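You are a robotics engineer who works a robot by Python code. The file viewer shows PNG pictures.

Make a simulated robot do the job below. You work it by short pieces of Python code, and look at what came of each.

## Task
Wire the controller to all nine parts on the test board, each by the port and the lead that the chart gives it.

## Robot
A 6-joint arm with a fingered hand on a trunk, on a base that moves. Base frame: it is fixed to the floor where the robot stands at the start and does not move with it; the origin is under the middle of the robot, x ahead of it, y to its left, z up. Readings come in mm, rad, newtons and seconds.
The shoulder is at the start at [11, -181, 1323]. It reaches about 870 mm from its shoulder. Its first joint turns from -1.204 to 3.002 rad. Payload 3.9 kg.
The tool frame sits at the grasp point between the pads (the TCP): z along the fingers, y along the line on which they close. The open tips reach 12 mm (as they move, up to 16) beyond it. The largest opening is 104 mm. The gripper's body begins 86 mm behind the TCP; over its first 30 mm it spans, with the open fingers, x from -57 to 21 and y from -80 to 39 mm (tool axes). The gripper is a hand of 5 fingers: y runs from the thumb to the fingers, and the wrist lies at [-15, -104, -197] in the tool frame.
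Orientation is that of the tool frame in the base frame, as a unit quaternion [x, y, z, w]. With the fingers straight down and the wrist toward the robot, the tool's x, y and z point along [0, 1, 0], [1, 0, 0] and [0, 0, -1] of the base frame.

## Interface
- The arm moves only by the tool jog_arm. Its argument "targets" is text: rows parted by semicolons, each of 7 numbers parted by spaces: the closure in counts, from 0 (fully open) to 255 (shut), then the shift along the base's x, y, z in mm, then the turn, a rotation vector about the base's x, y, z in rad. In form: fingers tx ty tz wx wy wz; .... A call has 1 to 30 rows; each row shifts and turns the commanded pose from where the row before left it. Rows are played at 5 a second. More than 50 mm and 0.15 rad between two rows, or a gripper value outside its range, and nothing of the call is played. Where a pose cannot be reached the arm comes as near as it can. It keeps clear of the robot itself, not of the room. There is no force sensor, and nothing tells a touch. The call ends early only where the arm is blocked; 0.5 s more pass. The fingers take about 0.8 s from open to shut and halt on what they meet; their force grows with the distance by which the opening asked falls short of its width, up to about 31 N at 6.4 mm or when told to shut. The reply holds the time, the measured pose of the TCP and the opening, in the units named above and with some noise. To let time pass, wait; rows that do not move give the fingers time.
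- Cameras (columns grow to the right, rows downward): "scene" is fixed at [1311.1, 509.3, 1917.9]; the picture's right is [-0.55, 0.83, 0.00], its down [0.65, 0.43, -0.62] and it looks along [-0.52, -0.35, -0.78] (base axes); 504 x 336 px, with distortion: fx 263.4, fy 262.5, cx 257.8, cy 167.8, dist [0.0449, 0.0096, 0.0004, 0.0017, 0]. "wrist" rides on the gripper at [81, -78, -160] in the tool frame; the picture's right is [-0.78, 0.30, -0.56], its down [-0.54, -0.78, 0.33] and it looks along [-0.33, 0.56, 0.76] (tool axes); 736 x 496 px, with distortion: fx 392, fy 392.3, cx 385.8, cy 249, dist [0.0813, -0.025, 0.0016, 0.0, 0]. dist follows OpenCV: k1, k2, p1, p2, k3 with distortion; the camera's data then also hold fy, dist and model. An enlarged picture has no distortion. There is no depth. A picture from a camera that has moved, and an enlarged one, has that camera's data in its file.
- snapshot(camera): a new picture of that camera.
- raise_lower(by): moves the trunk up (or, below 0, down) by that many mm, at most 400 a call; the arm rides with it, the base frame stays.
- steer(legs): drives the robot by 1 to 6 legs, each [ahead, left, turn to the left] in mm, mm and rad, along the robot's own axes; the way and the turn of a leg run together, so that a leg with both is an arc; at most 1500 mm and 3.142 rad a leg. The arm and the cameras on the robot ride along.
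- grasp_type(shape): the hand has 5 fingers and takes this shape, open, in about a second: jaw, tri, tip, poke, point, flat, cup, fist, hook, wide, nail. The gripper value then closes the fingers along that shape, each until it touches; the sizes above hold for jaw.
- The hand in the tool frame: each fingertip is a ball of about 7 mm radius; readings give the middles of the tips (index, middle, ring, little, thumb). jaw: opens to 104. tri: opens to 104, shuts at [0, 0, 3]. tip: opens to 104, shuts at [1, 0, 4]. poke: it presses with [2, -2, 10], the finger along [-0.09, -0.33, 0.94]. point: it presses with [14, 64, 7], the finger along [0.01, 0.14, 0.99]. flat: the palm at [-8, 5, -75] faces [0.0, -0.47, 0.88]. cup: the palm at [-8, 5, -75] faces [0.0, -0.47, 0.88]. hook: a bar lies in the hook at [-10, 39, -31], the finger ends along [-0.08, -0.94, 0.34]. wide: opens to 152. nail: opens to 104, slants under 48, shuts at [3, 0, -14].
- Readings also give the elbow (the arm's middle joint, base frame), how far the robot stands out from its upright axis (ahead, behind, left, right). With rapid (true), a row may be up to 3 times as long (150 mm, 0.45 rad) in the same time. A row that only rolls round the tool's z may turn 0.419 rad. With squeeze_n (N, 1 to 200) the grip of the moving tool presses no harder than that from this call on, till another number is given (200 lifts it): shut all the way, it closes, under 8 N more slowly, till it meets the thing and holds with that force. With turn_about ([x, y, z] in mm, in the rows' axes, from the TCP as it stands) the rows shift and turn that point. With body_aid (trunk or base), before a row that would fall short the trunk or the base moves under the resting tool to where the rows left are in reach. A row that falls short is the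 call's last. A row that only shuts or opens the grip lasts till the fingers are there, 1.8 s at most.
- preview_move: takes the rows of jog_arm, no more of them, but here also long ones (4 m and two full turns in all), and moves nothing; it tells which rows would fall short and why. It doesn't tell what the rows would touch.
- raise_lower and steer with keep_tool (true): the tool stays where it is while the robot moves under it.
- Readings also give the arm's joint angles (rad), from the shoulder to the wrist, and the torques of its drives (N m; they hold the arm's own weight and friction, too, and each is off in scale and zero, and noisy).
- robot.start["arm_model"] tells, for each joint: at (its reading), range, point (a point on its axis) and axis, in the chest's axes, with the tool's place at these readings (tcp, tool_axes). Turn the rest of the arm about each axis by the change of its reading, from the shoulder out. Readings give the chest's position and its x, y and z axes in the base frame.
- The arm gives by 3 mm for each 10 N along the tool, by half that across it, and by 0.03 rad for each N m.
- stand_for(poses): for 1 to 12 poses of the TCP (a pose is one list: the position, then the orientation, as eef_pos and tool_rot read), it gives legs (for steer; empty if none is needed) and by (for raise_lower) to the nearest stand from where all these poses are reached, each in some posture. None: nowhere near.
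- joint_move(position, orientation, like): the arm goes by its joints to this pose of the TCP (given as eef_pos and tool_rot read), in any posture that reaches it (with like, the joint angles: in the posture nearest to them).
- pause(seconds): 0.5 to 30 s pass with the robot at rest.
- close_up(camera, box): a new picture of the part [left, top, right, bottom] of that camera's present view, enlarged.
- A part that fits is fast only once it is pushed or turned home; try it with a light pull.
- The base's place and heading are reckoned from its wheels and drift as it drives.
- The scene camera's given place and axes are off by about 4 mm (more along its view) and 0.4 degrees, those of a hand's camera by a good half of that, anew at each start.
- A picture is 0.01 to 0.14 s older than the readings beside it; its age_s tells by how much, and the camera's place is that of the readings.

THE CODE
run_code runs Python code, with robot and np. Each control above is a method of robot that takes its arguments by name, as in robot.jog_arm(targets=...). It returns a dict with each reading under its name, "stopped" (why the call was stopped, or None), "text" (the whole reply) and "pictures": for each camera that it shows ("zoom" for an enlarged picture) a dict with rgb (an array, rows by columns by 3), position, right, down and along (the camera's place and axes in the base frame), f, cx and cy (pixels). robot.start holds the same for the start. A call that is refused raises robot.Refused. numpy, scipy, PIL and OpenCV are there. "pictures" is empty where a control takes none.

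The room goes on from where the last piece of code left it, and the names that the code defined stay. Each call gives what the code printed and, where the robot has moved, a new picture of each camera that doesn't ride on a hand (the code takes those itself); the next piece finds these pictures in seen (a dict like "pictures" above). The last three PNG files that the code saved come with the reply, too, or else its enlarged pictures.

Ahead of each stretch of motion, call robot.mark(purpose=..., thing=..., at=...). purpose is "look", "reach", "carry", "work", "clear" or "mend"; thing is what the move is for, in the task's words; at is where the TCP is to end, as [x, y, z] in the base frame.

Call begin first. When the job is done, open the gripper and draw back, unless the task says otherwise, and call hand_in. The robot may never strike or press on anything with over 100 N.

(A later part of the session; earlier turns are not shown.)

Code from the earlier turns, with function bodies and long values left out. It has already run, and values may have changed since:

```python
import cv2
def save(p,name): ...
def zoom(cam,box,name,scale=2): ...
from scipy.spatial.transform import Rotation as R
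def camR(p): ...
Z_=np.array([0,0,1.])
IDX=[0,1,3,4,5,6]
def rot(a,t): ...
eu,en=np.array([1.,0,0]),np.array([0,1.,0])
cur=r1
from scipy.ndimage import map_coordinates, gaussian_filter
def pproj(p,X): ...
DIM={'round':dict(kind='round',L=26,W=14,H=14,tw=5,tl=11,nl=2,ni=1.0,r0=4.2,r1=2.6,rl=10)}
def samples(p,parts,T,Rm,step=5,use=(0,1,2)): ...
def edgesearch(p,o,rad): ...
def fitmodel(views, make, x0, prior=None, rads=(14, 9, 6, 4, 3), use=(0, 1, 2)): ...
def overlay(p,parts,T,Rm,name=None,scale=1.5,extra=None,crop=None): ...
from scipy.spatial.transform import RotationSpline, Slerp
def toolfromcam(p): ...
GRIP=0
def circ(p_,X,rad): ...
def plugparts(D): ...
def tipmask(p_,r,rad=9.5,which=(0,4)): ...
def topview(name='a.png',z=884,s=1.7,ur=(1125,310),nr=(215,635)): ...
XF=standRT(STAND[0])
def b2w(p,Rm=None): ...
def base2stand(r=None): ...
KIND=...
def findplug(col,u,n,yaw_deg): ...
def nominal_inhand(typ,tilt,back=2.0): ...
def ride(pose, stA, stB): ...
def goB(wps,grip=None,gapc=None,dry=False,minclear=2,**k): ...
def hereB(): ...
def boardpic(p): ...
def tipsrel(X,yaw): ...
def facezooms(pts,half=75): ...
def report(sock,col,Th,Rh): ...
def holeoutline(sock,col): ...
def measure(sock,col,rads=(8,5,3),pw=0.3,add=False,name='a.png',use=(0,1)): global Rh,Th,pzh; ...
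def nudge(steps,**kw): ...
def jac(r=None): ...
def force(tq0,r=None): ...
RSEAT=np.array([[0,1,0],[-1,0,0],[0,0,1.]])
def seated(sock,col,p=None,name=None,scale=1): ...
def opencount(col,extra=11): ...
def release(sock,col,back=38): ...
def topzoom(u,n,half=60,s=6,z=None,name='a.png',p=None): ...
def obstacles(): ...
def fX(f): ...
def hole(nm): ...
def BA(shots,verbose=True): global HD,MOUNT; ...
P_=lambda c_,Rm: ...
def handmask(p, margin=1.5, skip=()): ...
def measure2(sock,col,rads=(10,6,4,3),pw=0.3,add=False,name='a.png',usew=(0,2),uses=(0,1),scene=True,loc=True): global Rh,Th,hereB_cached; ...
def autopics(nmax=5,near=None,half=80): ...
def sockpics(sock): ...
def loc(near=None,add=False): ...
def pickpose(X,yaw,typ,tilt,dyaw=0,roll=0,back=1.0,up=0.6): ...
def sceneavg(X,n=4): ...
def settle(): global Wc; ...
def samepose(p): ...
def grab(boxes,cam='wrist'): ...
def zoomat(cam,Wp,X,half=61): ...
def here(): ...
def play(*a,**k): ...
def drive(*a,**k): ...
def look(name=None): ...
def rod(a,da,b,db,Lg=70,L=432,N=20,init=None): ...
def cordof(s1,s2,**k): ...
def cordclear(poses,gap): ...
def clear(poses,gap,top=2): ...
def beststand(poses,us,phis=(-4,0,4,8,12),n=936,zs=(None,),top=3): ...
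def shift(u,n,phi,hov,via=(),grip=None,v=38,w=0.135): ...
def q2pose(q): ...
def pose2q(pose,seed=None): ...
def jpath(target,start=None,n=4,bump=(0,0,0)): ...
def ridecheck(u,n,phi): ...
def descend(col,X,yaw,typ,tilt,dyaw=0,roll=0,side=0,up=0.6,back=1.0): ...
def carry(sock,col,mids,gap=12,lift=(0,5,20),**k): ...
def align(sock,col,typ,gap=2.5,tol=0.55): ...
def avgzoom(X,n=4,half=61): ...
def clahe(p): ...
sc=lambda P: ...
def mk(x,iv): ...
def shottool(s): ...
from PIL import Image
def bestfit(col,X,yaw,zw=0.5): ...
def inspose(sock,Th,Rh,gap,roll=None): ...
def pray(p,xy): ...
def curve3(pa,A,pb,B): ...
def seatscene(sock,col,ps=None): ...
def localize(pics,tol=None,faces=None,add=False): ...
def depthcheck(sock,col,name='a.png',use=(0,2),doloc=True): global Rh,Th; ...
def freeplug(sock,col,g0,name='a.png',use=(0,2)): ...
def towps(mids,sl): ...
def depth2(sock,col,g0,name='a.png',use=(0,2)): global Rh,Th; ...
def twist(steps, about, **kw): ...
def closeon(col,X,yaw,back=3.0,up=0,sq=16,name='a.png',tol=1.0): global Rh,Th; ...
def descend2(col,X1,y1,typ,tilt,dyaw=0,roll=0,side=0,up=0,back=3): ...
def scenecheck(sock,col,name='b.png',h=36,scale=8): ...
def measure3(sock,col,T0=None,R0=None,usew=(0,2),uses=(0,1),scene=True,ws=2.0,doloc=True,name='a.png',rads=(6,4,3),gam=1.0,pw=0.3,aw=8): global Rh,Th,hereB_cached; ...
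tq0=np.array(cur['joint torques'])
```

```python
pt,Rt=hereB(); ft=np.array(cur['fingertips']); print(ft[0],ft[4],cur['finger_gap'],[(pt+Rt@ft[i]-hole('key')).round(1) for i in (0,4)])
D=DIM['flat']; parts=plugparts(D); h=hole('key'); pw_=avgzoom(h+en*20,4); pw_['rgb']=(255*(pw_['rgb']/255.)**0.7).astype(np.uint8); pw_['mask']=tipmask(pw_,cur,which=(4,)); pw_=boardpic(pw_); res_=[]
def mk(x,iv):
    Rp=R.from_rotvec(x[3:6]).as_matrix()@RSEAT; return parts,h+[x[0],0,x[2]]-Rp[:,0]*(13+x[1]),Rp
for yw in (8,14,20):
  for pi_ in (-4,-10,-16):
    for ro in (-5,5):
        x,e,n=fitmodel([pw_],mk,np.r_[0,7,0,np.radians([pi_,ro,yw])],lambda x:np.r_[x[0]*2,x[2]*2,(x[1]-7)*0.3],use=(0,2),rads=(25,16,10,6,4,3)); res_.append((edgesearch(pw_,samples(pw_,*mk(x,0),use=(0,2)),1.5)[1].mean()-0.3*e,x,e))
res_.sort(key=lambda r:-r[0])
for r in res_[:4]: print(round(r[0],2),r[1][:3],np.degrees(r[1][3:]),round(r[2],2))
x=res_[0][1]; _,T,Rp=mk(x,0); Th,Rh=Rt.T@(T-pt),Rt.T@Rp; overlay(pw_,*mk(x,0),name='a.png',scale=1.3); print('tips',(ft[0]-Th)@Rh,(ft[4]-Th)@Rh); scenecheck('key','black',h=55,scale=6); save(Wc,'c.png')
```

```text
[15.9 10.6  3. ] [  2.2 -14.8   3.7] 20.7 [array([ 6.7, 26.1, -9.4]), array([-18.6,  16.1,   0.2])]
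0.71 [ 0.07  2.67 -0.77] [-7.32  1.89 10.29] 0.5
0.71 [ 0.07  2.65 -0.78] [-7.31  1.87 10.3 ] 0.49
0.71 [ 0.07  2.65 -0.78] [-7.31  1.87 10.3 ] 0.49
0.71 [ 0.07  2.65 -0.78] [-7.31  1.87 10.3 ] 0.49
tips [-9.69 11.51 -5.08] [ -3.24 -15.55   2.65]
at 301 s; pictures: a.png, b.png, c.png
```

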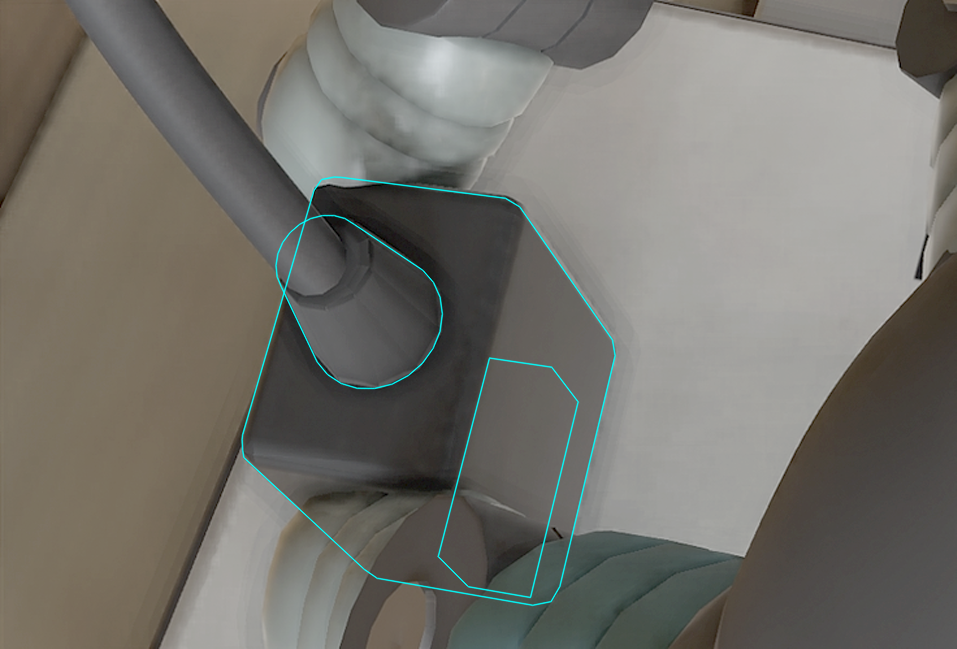

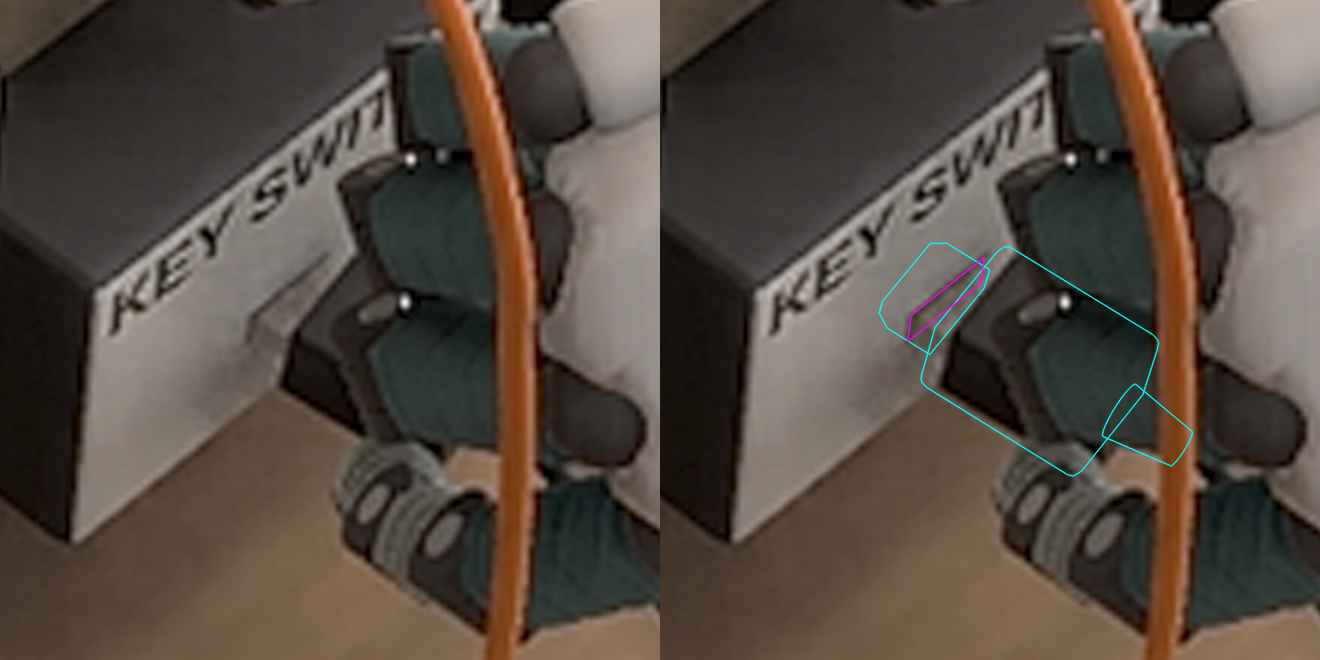

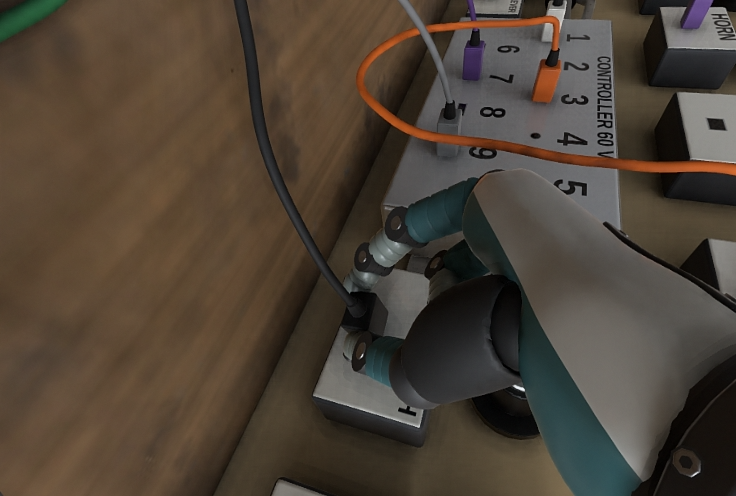

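```python
robot.mark(purpose='mend',thing='black lead in key switch',at=b2w(hereB()[0]+[3.5,0,2]).tolist())
nudge([(1.8,0,1.0),(1.7,0,1.0)],squeeze_n=10)
def freefit(sock,col,g0,angs,gam=0.7,name='a.png'):
    global Th,Rh
    loc(hole(sock)); pt,Rt=hereB(); ft=np.array(cur['fingertips']); parts=plugparts(DIM[KIND[col]]); h=hole(sock)
    pw_=avgzoom(h+en*(14+g0),3); pw_['rgb']=(255*(pw_['rgb']/255.)**gam).astype(np.uint8); pw_['mask']=tipmask(pw_,cur,which=(4,)); pw_=boardpic(pw_); res_=[]
    def mk(x,iv):
        Rp=R.from_rotvec(x[3:6]).as_matrix()@RSEAT; return parts,h+[x[0],0,x[2]]-Rp[:,0]*(13+x[1]),Rp
    for an in angs:
        for g in (g0-1.5,g0+1.5):
            try: x,e,n=fitmodel([pw_],mk,np.r_[0,g,0,np.radians(an)],lambda x:np.r_[x[0]*4,x[2]*4,(x[1]-g0)*0.3],use=(0,2),rads=(20,12,7,4,3)); res_.append((edgesearch(pw_,samples(pw_,*mk(x,0),use=(0,2)),1.5)[1].mean()-0.3*e,x,e))
            except Exception: pass
    sc,x,e=max(res_,key=lambda r:r[0]); _,T,Rp=mk(x,0); Th,Rh=Rt.T@(T-pt),Rt.T@Rp; overlay(pw_,*mk(x,0),name=name,scale=1)
    print('  gap %.2f off'%x[1],x[[0,2]],'lean',np.degrees(x[3:]),'score %.2f'%sc,'tips',(ft[0]-Th)@Rh,(ft[4]-Th)@Rh,'raw',ft[0],ft[4],'F',force(tq0)[0]); return x[1],np.degrees(x[3:])
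g,l=freefit('key','black',4.5,[(-7,2,10),(-3,0,5),(0,0,0)]); scenecheck('key','black',h=55,scale=6)
```

```text
loc n 30 med 0.26 max 1.3 shift [-0.14 -1.15 -0.62] d [-0.08 -0.91 -0.67] [-0.01  1.79 -1.01] ['display', '4']
  gap 3.78 off [ 0.14 -0.1 ] lean [-1.29 -1.81  1.89] score 0.76 tips [-0.54 12.02  1.34] [ -2.27 -15.57   1.64] raw [ 0.8 13.4  3.9] [  2.2 -14.2   3.2] F [ 3.36 -6.67 -0.14]
at 302 s; pictures: scene, a.png, b.png
```

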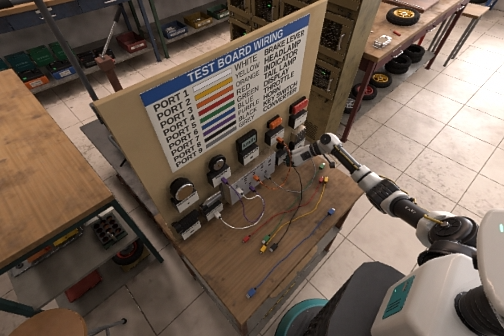

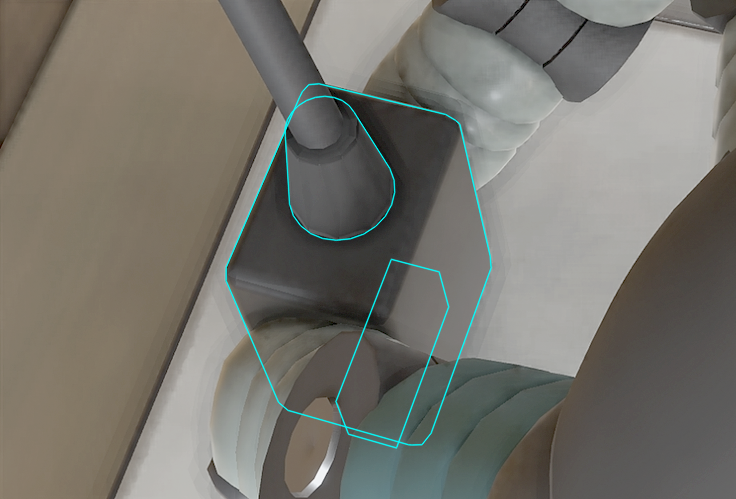

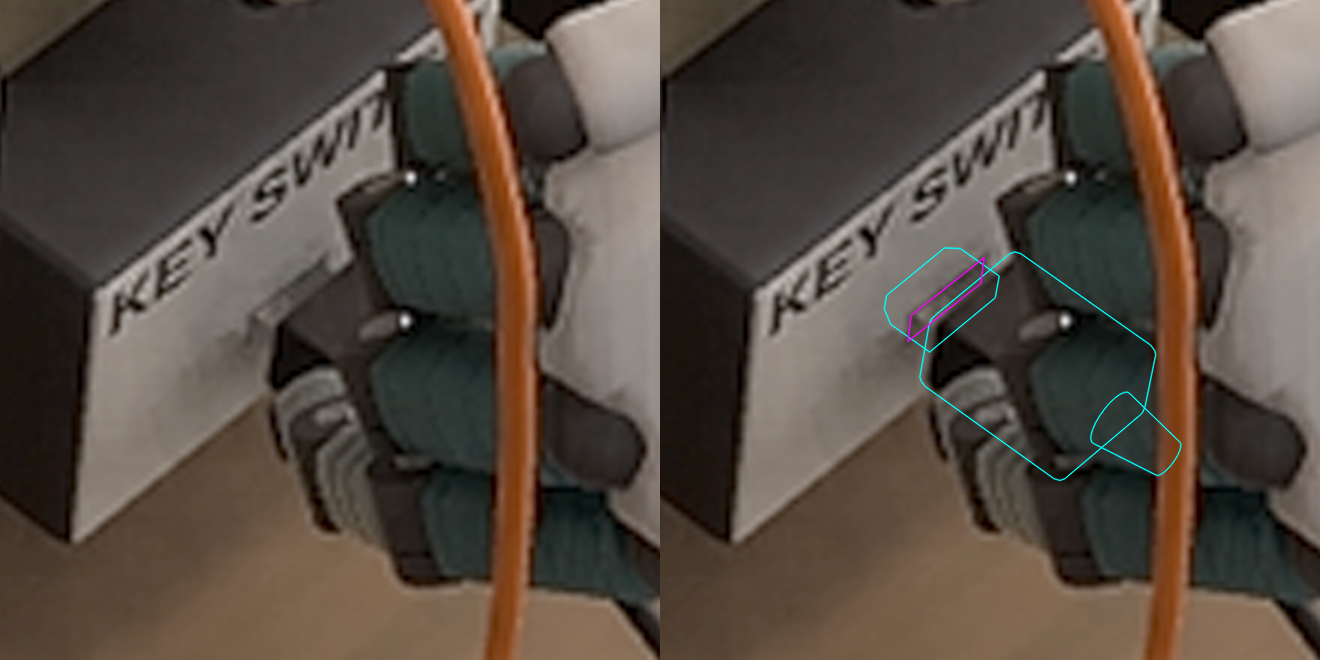

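```python
robot.mark(purpose='work',thing='black lead into key switch',at=b2w(hereB()[0]-en*5).tolist())
nudge([(0.2,-3,0.1),(0.1,-3,0)],squeeze_n=13)
g,l=freefit('key','black',2.5,[(-2,0,3),(0,0,0)]); scenecheck('key','black',h=45,scale=6)
```

```text
loc n 30 med 0.27 max 2.4 shift [-0.74  2.    0.8 ] d [-0.77  1.    0.13] [-0.94  2.47 -0.39] ['display', '4']
  gap 3.93 off [0.09 0.04] lean [-1.23 -1.7  -0.86] score 0.78 tips [ 0.62 13.45  1.75] [ -0.47 -14.16   0.47] raw [ 1.3 15.2  3.3] [  4.3 -12.3   3.1] F [  3.12 -12.69   0.  ]
at 303 s; pictures: scene, a.png, b.png
```

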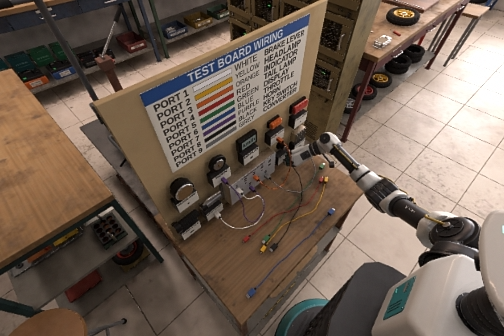

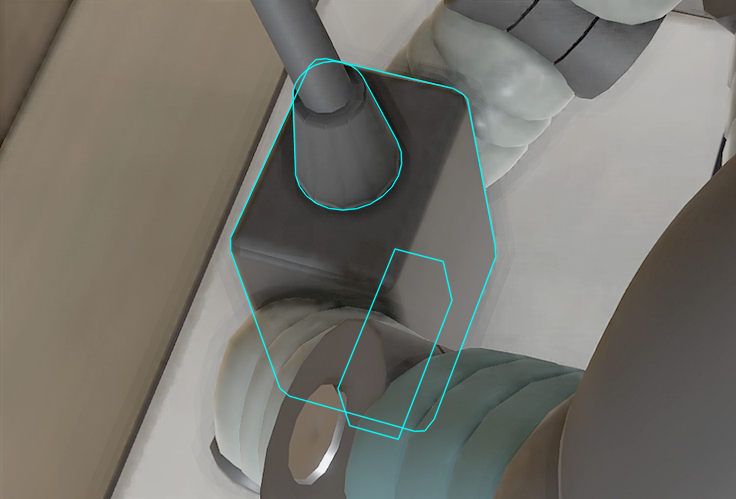

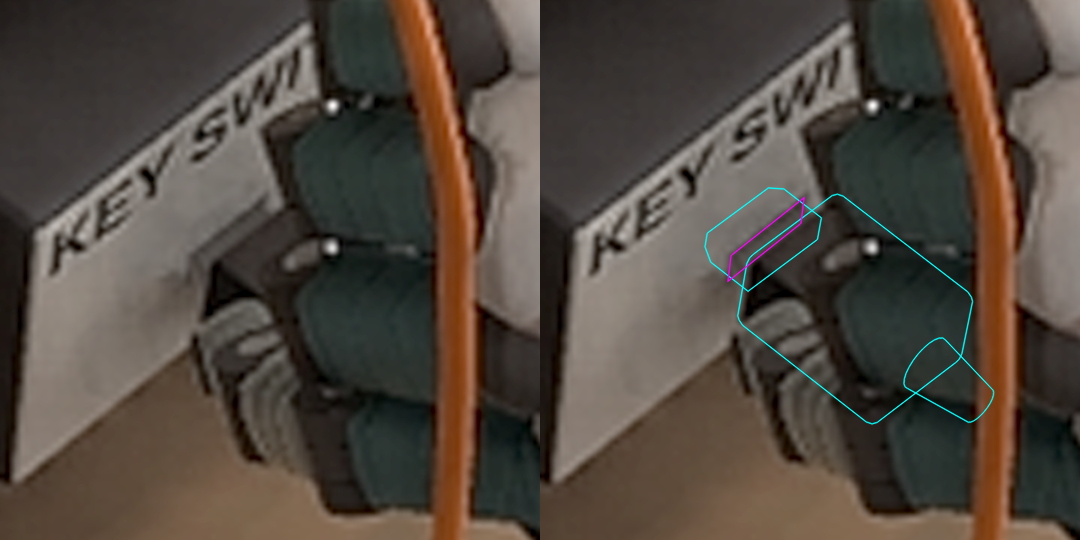

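```python
twist([(-0.7,-1.5,0.3,0,0.8,0),(-0.2,-2.5,0,0,0.4,0)],hole('key'))
g,l=freefit('key','black',1.5,[(-2,0,0),(0,0,-2)]); scenecheck('key','black',h=45,scale=6)
```

```text
loc n 25 med 0.27 max 1.6 shift [ 1.3  -1.27  0.22] d [ 0.48 -0.25  0.34] [0.65 0.96 0.94] ['4']
  gap -0.36 off [0.01 0.17] lean [-1.26 -1.77 -3.43] score 0.72 tips [ 0.79 12.79  1.74] [ -0.8  -14.56  -0.02] raw [ 0.1 15.   3.7] [  5.  -12.    2.8] F [  2.4  -14.53  -1.54]
at 304 s; pictures: scene, a.png, b.png
```

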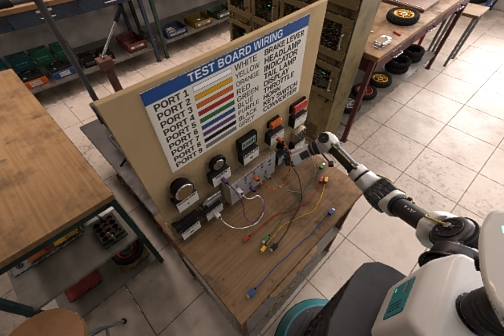

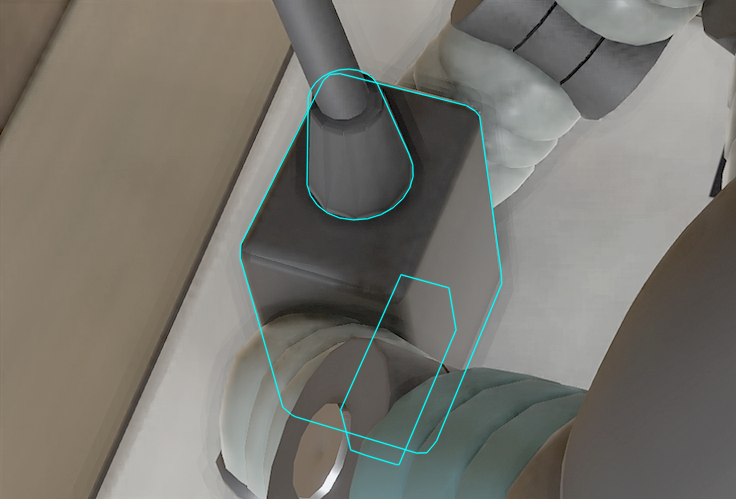

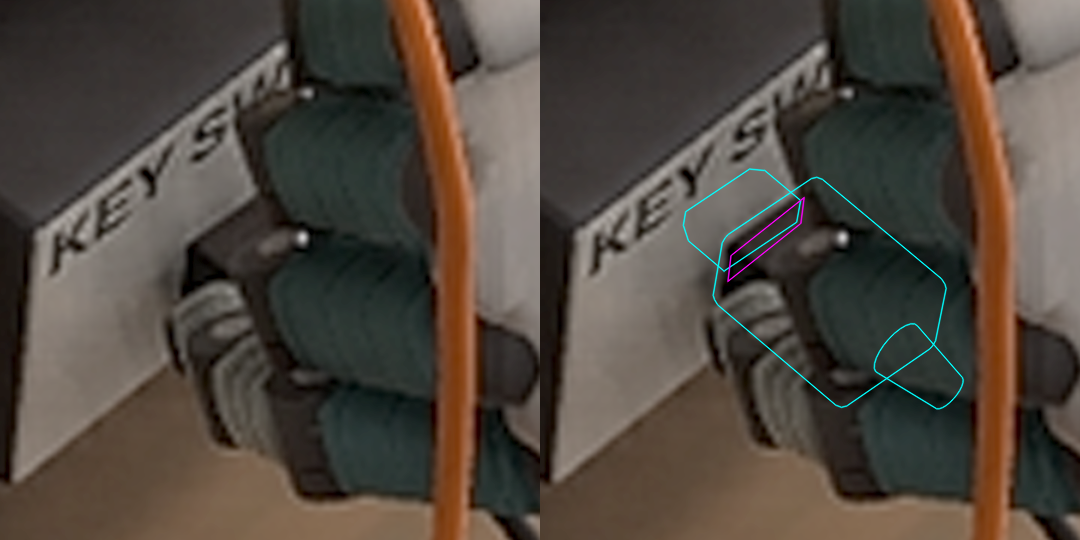

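```python
nudge([(-1.1,-1.8,0.3)])
g,l=freefit('key','black',0,[(-1,0,-1),(0,0,-2)])
nudge([(-0.3,9,0)])
p0,R0_=release('key','black')
goB([(p0+[0,16,16],R0_),(p0+[0,70,40],R0_)],minclear=-8)
loc(hole('key')); seated('key','black',name='a.png'); Image.fromarray(seatscene('key','black')).save('c.png'); topview('b.png')
```

```text
loc n 24 med 0.24 max 1.5 shift [-0.62  0.43 -0.43] d [-0.13  0.17 -0.09] [1.55 0.6  0.27] ['4']
  gap -1.04 off [0.27 0.03] lean [-0.8  -1.78 -0.58] score 0.64 tips [ 1.47 12.65  1.67] [  0.98 -15.66   2.93] raw [ 0.1 15.   3.7] [  1.2 -13.3   2.7] F [ -0.16 -16.6    0.11]
4 rows margin 0.80 sv 53 step 0.19 qend [14, 49, 88, 88, -59, -110] [('plugkey', 'idx', 1.7), ('relkey', 'idx', 7.2)]
  err [1.52 0.29 0.35] [ 2.41 -2.1   6.35] gap 28.7 t 307.8
  loc n 38 med 0.21 max 1.7 shift [ 0.41  0.86 -0.46] d [ 0.31  0.86 -0.35] [-0.62 -0.74 -0.37] ['display', 'throttle', '8']
  seated? key black offset [ 0.73 -1.93 -0.6 ] deg [-0.27  2.67 -0.47] rms 0.44 n 117
  scene seat key black gap -0.2 score 52
at 308 s; pictures: scene, a.png, c.png, b.png
```

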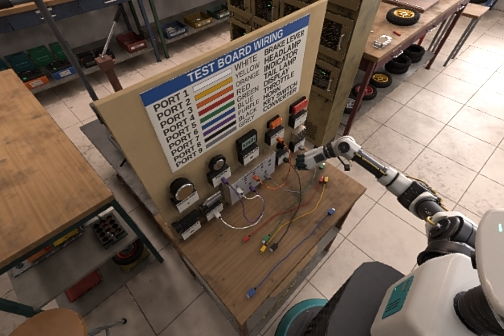

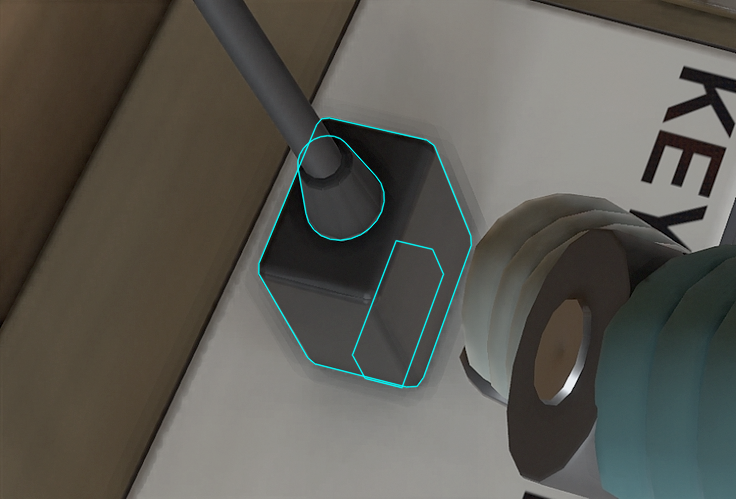

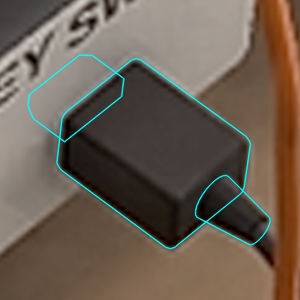

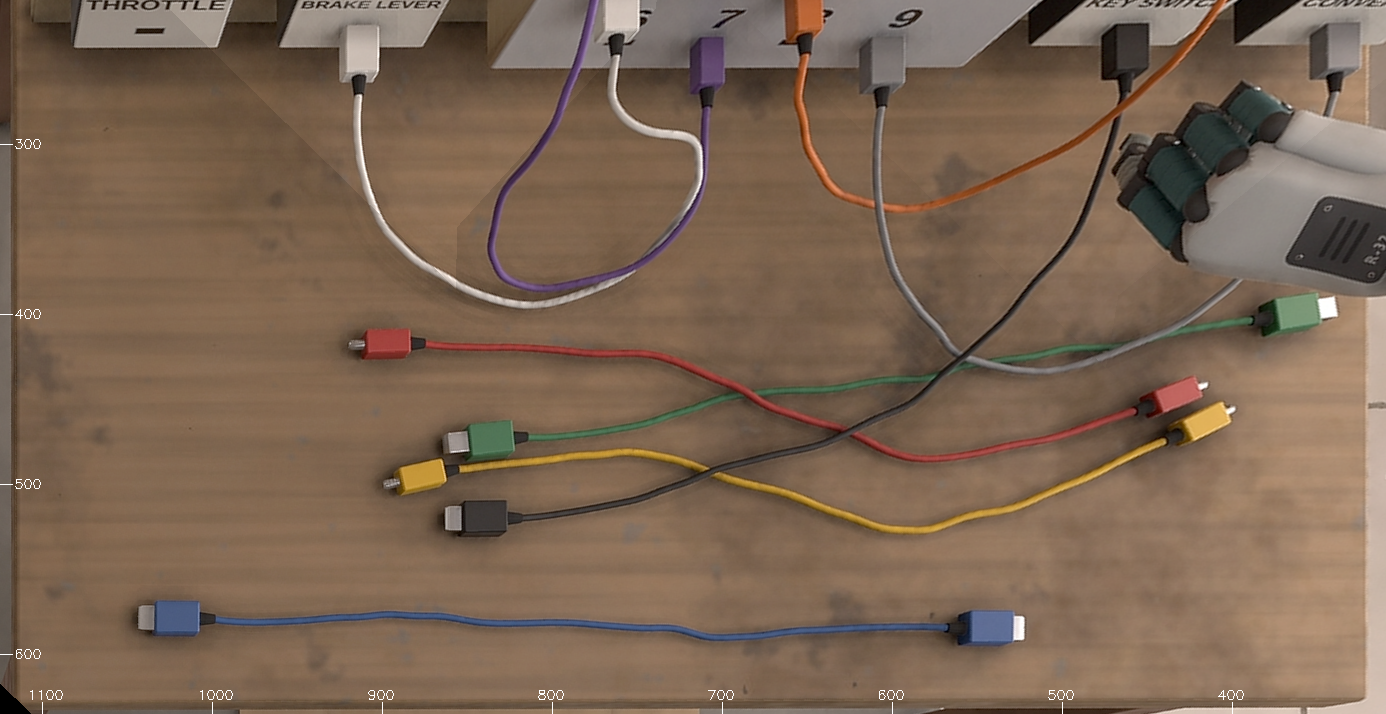

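```python
XK,yK,im=findplug('black',841,520,0); XB,yB,im2=findplug('blue',1021,578,0); Image.fromarray(np.hstack([im,im2])).save('a.png')
Ta_,Ra_=nominal_inhand('A',40,3)
def Apath(X,yaw,sock,mids):
    pk=pickpose(X,yaw,'A',40,0,back=3,up=0); ip=inspose(sock,Ta_,Ra_,0); sl=Slerp([0,1],R.from_matrix([pk[1],ip[1]])); return [(pk[0]+[0,0,30],pk[1]),pk]+towps(mids,sl)+[ip]
P1=Apath(XK,yK,'8',[(790,500,935,0.5),(705,440,925,0.95)]); P2=Apath(XB,yB,'6',[(930,540,950,0.5),(800,450,935,0.95)])
print(clear([P1[-1]],16,4),clear([P2[-1]],16,4))
for u in range(1000,1301,50): print(beststand(P1,[u],phis=(-4,0,4,8,12),n=945,top=1),beststand(P2,[u],phis=(-4,0,4,8,12),n=945,top=1),beststand(P1+P2,[u],phis=(-4,0,4,8,12),n=945,top=1))
```

```text
black [842.75 519.74] yaw 0.6 rms 0.10
blue [1021.35  577.73] yaw -0.9 rms 0.10
[('ctrl', 'idx', 8.1), ('rel3', 'th', 8.3), ('plug9', 'idx', 8.7), ('plug7', 'th', 11.5), ('orange', 1, 'th', [716, 326, 1001])] [('ctrl', 'idx', 8.1), ('rel1', 'th', 8.3), ('plug7', 'idx', 11.0), ('plug1', 'th', 14.4), ('white', -1, 'th', [810, 331, 1003]), ('purple', 3, 'cam', [866, 318, 1117])]
[(1000, 12, 1323, 0.16, 64)] [(1000, 12, 1323, -0.67, 68)] [(1000, 12, 1323, -0.67, 64)]
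[(1050, 8, 1323, 0.27, 57)] [(1050, 12, 1323, -0.38, 68)] [(1050, 12, 1323, -0.38, 42)]
[(1100, -4, 1323, 0.22, 73)] [(1100, 12, 1323, -0.06, 66)] [(1100, 12, 1323, -0.06, 12)]
[(1150, -4, 1323, 0.38, 64)] [(1150, 8, 1323, 0.2, 64)] [(1150, 4, 1323, 0.08, 39)]
[(1200, -4, 1323, 0.51, 57)] [(1200, 0, 1323, 0.26, 68)] [(1200, -4, 1323, 0.15, 57)]
[(1250, -4, 1323, 0.46, 40)] [(1250, -4, 1323, 0.35, 68)] [(1250, -4, 1323, 0.35, 40)]
[(1300, -4, 1323, -1.0, 9)] [(1300, -4, 1323, 0.43, 56)] [(1300, -4, 1323, -1.77, 9)]
at 308 s; pictures: a.png
```

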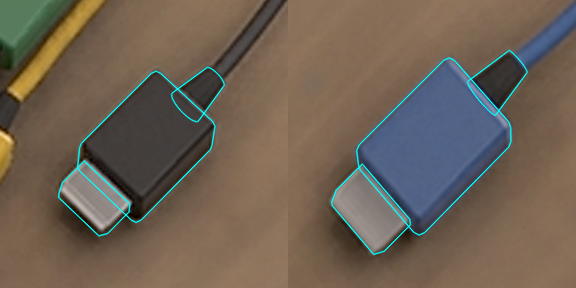

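```python
print(beststand(P1,[1210,1225,1240],phis=(-4,-2,0),n=945,top=4),beststand(P2,[1210,1225,1240],phis=(-4,-2,0),n=945,top=9))
stA=np.array(base2stand()); stB=np.array((1225,945,np.radians(-2.5),stA[3])); pk=P1[1]
A0=(pk[0]+[0,-10,95],pk[1]); pre=ride(A0,stA,stB); print(pre[0],np.degrees(pose2q(pre)[0][IDX]),np.degrees(cur['joint angles'])[IDX])
wps=jpath(pre,n=6,bump=(0,15,25)); print([w[0].round() for w in wps]); goB(wps,dry=True,grip=opencount('black',9))
Image.new('RGB',(8,8)).save('t.png')
```

```text
[(1210, -4, 1323, 0.54, 55), (1225, -4, 1323, 0.57, 51), (1210, -2, 1323, 0.56, 49), (1240, -4, 1323, 0.53, 46)] [(1225, -4, 1323, 0.27, 71), (1210, -2, 1323, 0.25, 69), (1240, -4, 1323, 0.33, 69), (1225, -2, 1323, 0.31, 68), (1210, 0, 1323, 0.29, 67), (1240, -2, 1323, 0.33, 66), (1225, 0, 1323, 0.3, 65), (1240, 0, 1323, 0.32, 62), (1210, -4, 1323, 0.19, 71)]
[542.71 452.99 985.25] [ -0.65  61.05  97.17  97.52 -52.75   5.68] [  13.52   49.39   89.38   87.49  -58.61 -108.92]
[array([510., 373., 999.]), array([ 516.,  396., 1008.]), array([ 523.,  415., 1011.]), array([ 529.,  431., 1007.]), array([536., 443., 998.]), array([543., 453., 985.])]
19 rows margin 0.78 sv 52 step 0.14 qend [-1, 61, 97, 98, -53, 6] [('relkey', 'idx', 57.0), ('plugkey', 'idx', 62.6)]
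every row is in reach
at 308 s; pictures: scene, t.png
```

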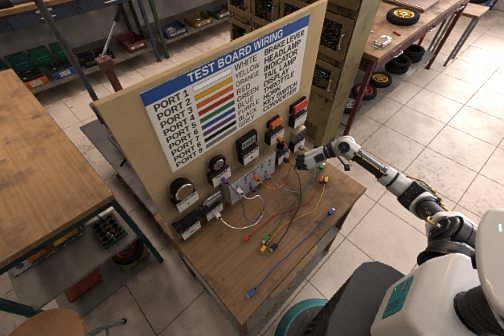

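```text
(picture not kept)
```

```python
robot.mark(purpose='reach',thing='black lead, other plug',at=b2w(pk[0]).tolist())
goB(wps,grip=opencount('black',9))
ridecheck(1218,945,-3.5)
drive(1218,945,-3.5)
loc(hole('7')); print(hereB()[0]); save(Wc,'a.png')
goB([(pk[0]+[0,0,50],pk[1]),(pk[0]+[0,1,19],pk[1])],v=30)
loc(hole('7')); X1,y1=bestfit('black',XK,yK,zw=2); save(Wc,'c.png')
```

```text
19 rows margin 0.78 sv 52 step 0.14 qend [-1, 61, 97, 98, -53, 6] [('relkey', 'idx', 57.0), ('plugkey', 'idx', 62.6)]
  err [-0.33  1.24 -0.38] [ 6.47  3.66 -0.59] gap 27.6 t 311.8
ride to [821.95 516.8  984.87] [('table', 'idx', 99.0), ('relkey', 'idx', 129.9)]
stand [1211.44  946.22   -0.05 1322.  ] hand [820.17 516.38 987.2 ]
  loc n 18 med 0.26 max 1.2 shift [-0.87  4.59 -1.71] d [-0.    0.01 -0.4 ] [ 0.38  1.14 -0.01] ['throttle', '2']
[821.35 521.3  985.59]
5 rows margin 0.81 sv 54 step 0.07 qend [3, 48, 89, 90, -57, -2] [('table', 'idx', 29.8), ('rel1', 'idx', 167.3)]
  err [-1.28  0.25 -2.98] [-0.96 -3.16 -1.5 ] gap 27.6 t 316.0
no faces in view
  plug [840.98 521.24 887.56] yaw 1.0 rms 0.40
  tips in plug frame [ -3.68 -23.03  15.55] [-4.21 20.47 16.3 ]
at 316 s; pictures: scene, a.png, b.png, c.png
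```

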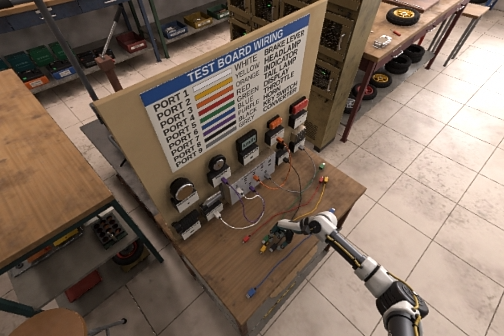

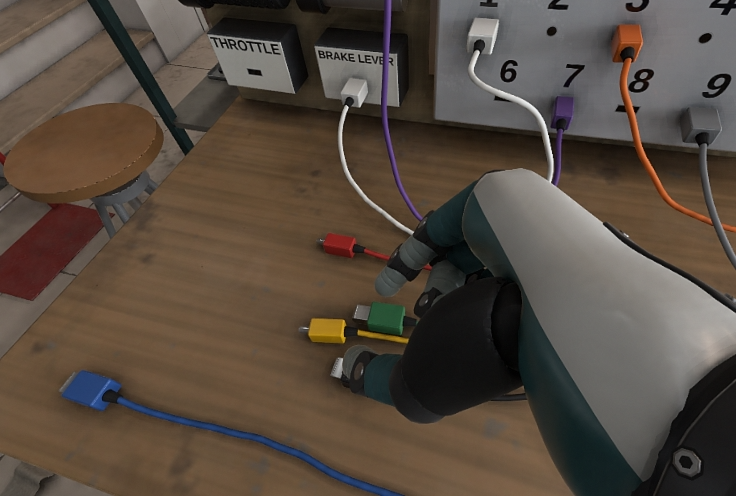

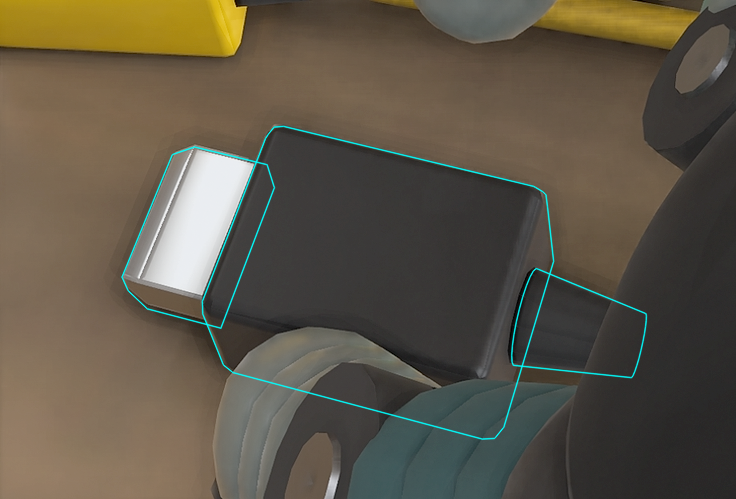

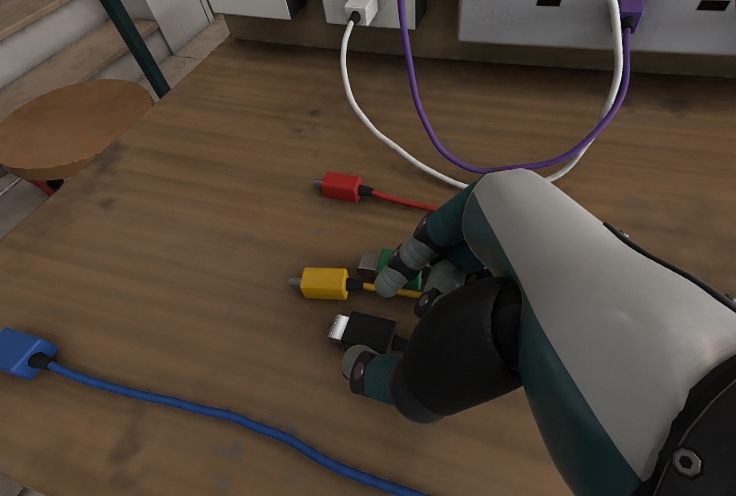

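```python
X1,y1=descend2('black',X1,y1,'A',40,side=1.2)
closeon('black',X1,y1,sq=14,tol=1.5)
mids=[(790,505,945,0.45),(705,455,985,0.9),(681,385,990,1),(683,340,976,1)]
carry('8','black',mids,gap=7,lift=(0,0,22),dry=True); print(clear([inspose('8',Th,Rh,0)],16,4))
```

```text
2 rows margin 0.87 sv 65 step 0.03 qend [3, 46, 86, 89, -58, -6] [('table', 'idx', 10.0), ('rel7', 'ring', 169.4)]
  err [-0.77 -0.01  2.15] [2.73 2.09 1.52] gap 27.6 t 316.8
  plug [841.12 519.82 886.55] yaw 0.9 rms 0.37
  tips in plug frame [ -4.81 -20.18   1.77] [-5.85 23.32  2.68]
   [0.4, 15.4, 5.2] [0.5, -15.9, 4.2] 8.9
  in hand [ 2.65 -0.85  5.09] dev deg [-1.61 -0.11 -0.2 ] rms 0.46 score 0.26 tips [ -1.57 -16.21  -2.  ] [-2.29 15.05 -0.26]
19 rows margin 0.58 sv 50 step 0.23 qend [41, 17, 47, -22, -49, 104] [('plug9', 'idx', 13.4), ('rel9', 'idx', 14.6), ('orange', -7, 'th', [715, 340, 991])]
every row is in reach
[('rel3', 'th', 6.9), ('ctrl', 'idx', 7.1), ('plug9', 'idx', 8.0), ('plug7', 'th', 11.7), ('orange', 0, 'th', [716, 326, 1001])]
at 318 s; pictures: scene, b.png, a.png
```

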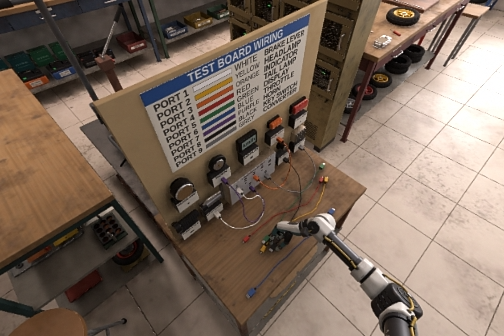

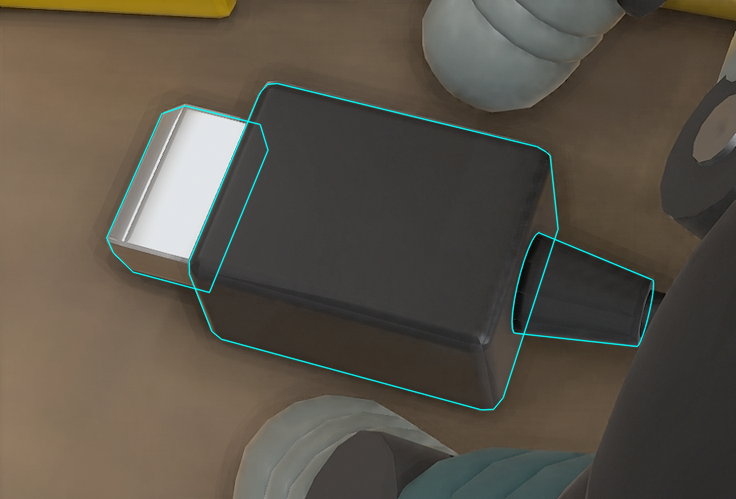

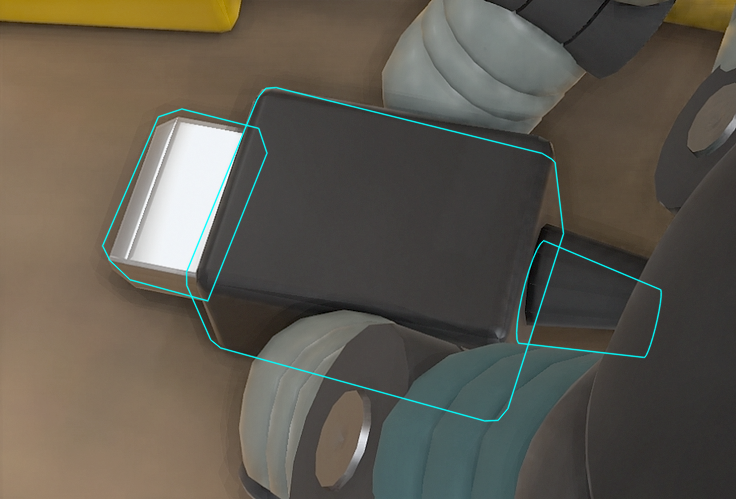

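```python
def gripfit(col,Rn,Tn,name='a.png',use=(0,2)):
    global Th,Rh
    p0,R0_=hereB(); ft=np.array(cur['fingertips']); parts=plugparts(DIM[KIND[col]])
    look(); pz=avgzoom(p0+R0_@Tn,2); pz['rgb']=(255*(pz['rgb']/255.)**0.8).astype(np.uint8); a_,b_=toolfromcam(pz); pz['mask']=tipmask(pz,cur,which=(4,))+[pproj(pz,circ(pz,a_+b_@ft[0],4.0))]; best=None
    def mk(x,iv): return parts,a_+b_@(Tn+Rn@x[:3]),b_@Rn@R.from_rotvec(x[3:6]).as_matrix()
    for x0 in ([0,0,0],[1.5,0,0],[-1.5,0,0],[0,0,1.2],[0,1,0],[0,-1,0]):
        for yw in (0,0.07,-0.07):
            try: x,e,n=fitmodel([pz],mk,np.r_[x0,0,0,yw],lambda x:np.r_[x[:3]*0.3,x[3:6]*[15,25,4]],use=use,rads=(14,9,6,4,3)); sc=edgesearch(pz,samples(pz,*mk(x,0),use=use),1.5)[1].mean()-0.3*e-np.abs(x[3:5]).max()
            except Exception: continue
            if best is None or sc>best[0]: best=(sc,x,e)
    sc,x,e=best; Th,Rh=Tn+Rn@x[:3],Rn@R.from_rotvec(x[3:6]).as_matrix(); overlay(pz,*mk(x,0),name=name,scale=1)
    print('  in hand',Th,'dev deg',np.degrees(x[3:]),'rms %.2f score %.2f'%(e,sc),'tips',(ft[0]-Th)@Rh,(ft[4]-Th)@Rh)
def closeon(col,X,yaw,back=3.0,up=0,sq=14,name='a.png',tol=1.2):
    p,Rm=hereB(); ft=np.array(cur['fingertips']); Rp=rot(Z_,yaw); m=(p+Rm@(ft[0]+ft[4])/2-X)@Rp; d=Rp@(np.array([-back,0,up])-m)
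    assert np.abs(d).max()<5
    if np.abs(d).max()>tol: play([[GRIP,*(XF[0].T@d),0,0,0]],force=True)
    play([[255,0,0,0,0,0,0]],squeeze_n=sq,force=True); print('  ',cur['fingertips'][0],cur['fingertips'][4],cur['finger_gap'])
    R0_=hereB()[1]; ft=np.array(cur['fingertips']); Rn=R0_.T@Rp; gripfit(col,Rn,(ft[0]+ft[4])/2+Rn@np.array([back,0,-1.0]),name)
ft=np.array(cur['fingertips']); Rn=hereB()[1].T@rot(Z_,y1); gripfit('black',Rn,(ft[0]+ft[4])/2+Rn@np.array([3,0,-1.0]))
```

```text
in hand [1.46 0.85 7.37] dev deg [0.89 1.05 3.59] rms 0.35 score 0.64 tips [ -3.11 -14.38   1.14] [-1.77 16.91  1.53]
at 318 s; pictures: a.png
```

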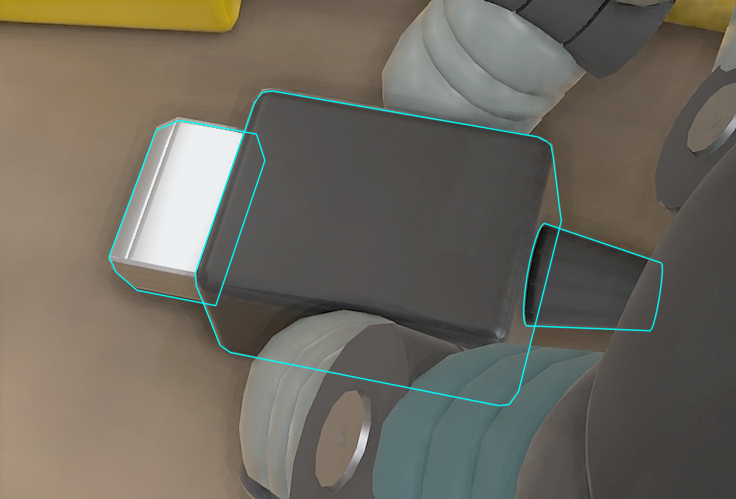

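```python
DIM['flatk']=dict(DIM['flat'],L=25.87,W=18.77,H=13.87,r0=4.17); KIND['black']='flatk'
carry('8','black',mids,gap=7,lift=(0,0,22))
e,a=measure3('8','black',scene=False,gam=0.8,rads=(12,8,5,3)); save(Wc,'b.png')
```

```text
19 rows margin 0.56 sv 50 step 0.24 qend [40, 16, 46, -30, -49, 111] [('rel7', 'th', 15.0), ('plug7', 'th', 17.1), ('orange', -5, 'th', [713, 344, 987])]
  err [-2.15 -0.34 -4.39] [ 2.95 -4.76  2.04] gap 13.8 t 322.6
   [1.3, 14.1, 3.5] [0.5, -15.0, 3.3]
  loc n 17 med 0.19 max 1.1 shift [ 1.95 -0.18  0.88] d [ 0.38 -0.19  0.15] [-0.12  0.27 -1.72] ['2', '5', '4']
  in hand [1.8  0.35 4.76] axis [ 0.78 -0.08  0.62] score 0.56 [(0.45, 141)] tips [ -2.27 -13.62   0.26] [-0.7  15.44  0.79]
  tip-hole (u,n,z) [ 0.78  7.67 -0.37] angles about (u,n,z) deg [-2.33  2.39  0.98]
at 323 s; pictures: scene, a.png, b.png
```

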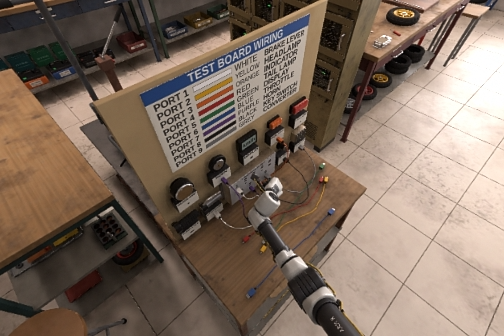

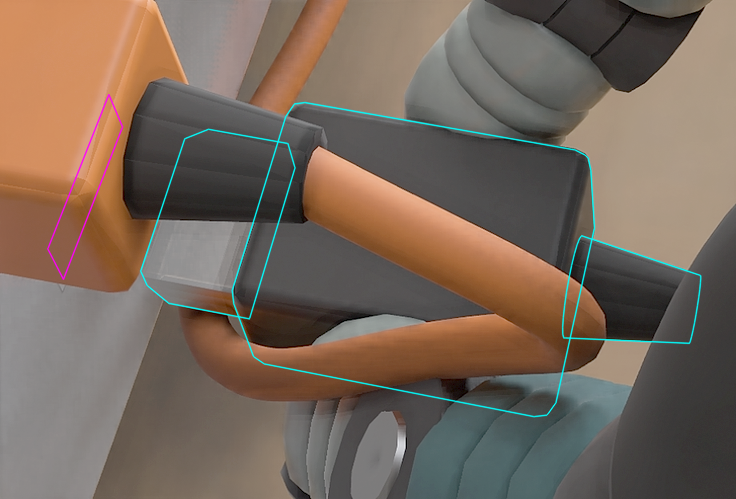

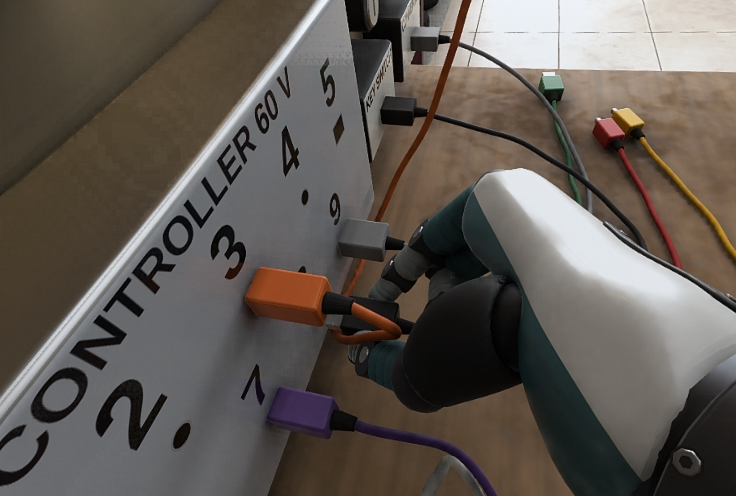

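```python
pt,Rt=hereB(); pz=boardpic(avgzoom(pt+Rt@(Th+Rh[:,0]*8),3,half=75)); Image.fromarray(cv2.resize(clahe(pz),None,fx=1.6,fy=1.6,interpolation=cv2.INTER_CUBIC)).save('a.png')
print(pz['f'],pz['position']-hole('8'),pproj(pz,hole('3')+en*37)*1.6,((hole('3')+en*37)-pz['position'])@camR(pz).T)
zoom('scene',[225,160,285,205],'b.png',1.5)
```

```text
1931.9 [ 83.14  73.18 173.78] [[578.61 328.51]] [-10.93  20.24 134.76]
at 323 s; pictures: a.png, b.png
```

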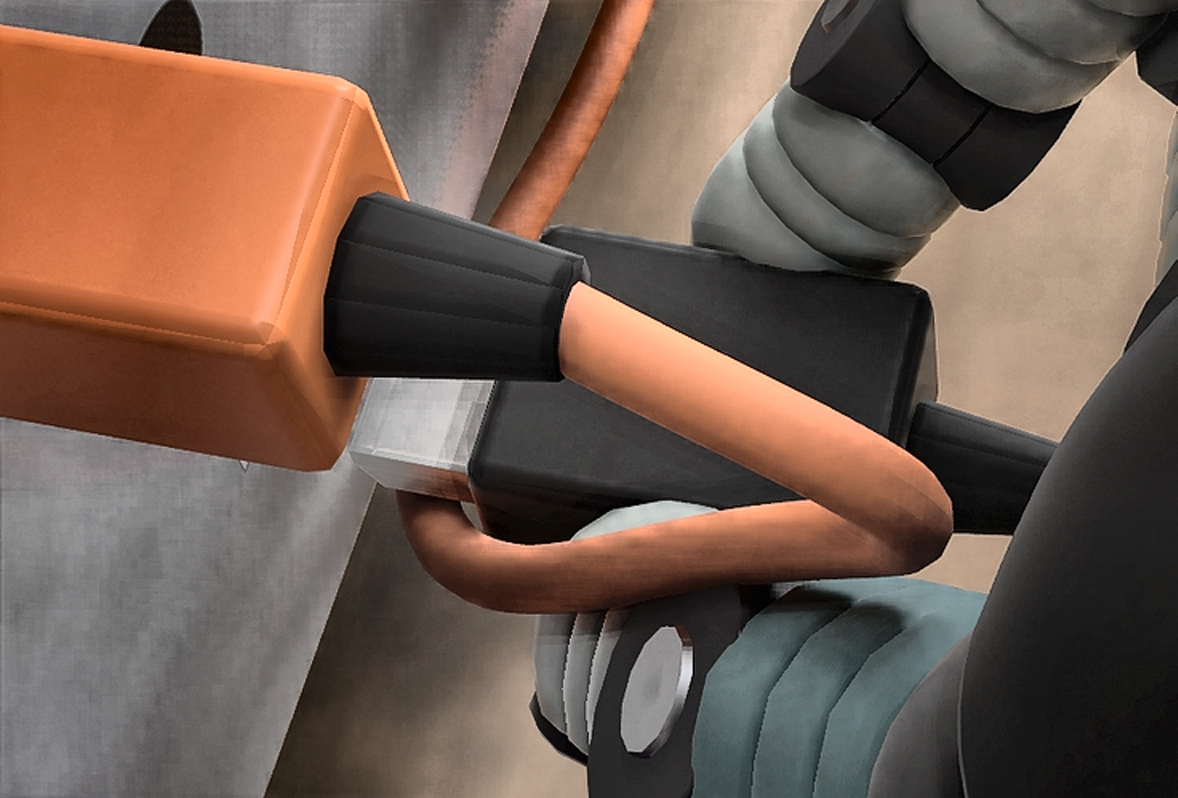

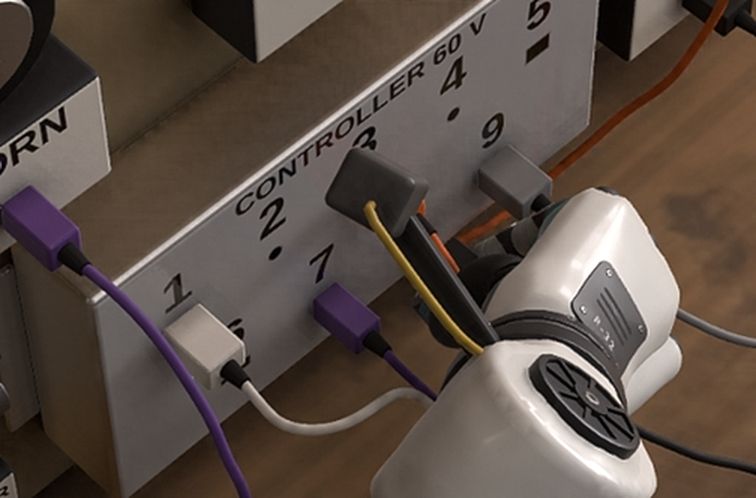

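```python
im=cv2.resize(pz['rgb'],None,fx=1.6,fy=1.6,interpolation=cv2.INTER_CUBIC).astype(float); org=(im[...,0]-im[...,2])/(im.sum(2)+1)
def wid(c,d):
    d=np.array(d,float); d/=np.linalg.norm(d); t=np.arange(-70,70.1,0.25); v=map_coordinates(org,[c[1]+t*d[1],c[0]+t*d[0]],order=1); m=v>0.19; i=len(t)//2; a=b=i
    while a>0 and m[a-1]: a-=1
    while b<len(t)-1 and m[b+1]: b+=1
    return t[b]-t[a],np.array(c)+d*(t[a]+t[b])/2
for c,d in (((610,350),(-0.45,0.9)),((760,545),(0.1,1)),((620,570),(0.15,1)),((530,578),(0,1)),((460,560),(-0.6,0.8)),((432,515),(-0.95,0.3)),((530,205),(0.88,0.47)),((600,70),(0.9,0.4))):
    w,cc=wid(c,d); z=4.0*pz['f']*1.6/w; r=pray(pz,cc/1.6); X=pz['position']+r*z/(r@pz['along']); print(c,w,round(z),(X-hole('8')).round(1))
print('plug centre',(pt+Rt@Th-hole('8')).round(1),'thumb',(pt+Rt@np.array(cur['fingertips'][4])-hole('8')).round(1))
Image.new('RGB',(8,8)).save('t.png')
```

```text
(610, 350) 94.25 131 [25.9 39.4 58.5]
(760, 545) 92.0 134 [29.8 46.1 49.8]
(620, 570) 87.75 141 [29.6 38.8 43.6]
(530, 578) 105.75 117 [39.1 41.2 66.4]
(460, 560) 101.0 122 [37.1 37.4 61.9]
(432, 515) 61.75 200 [ 7.  11.9 -7.8]
(530, 205) 53.5 231 [-24.7   6.3 -22.3]
(600, 70) 51.25 241 [-38.9   7.3 -25.1]
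plug centre [ 0.4 29.6 -1.3] thumb [15.8 30.6 -1.1]
at 323 s; pictures: t.png
```

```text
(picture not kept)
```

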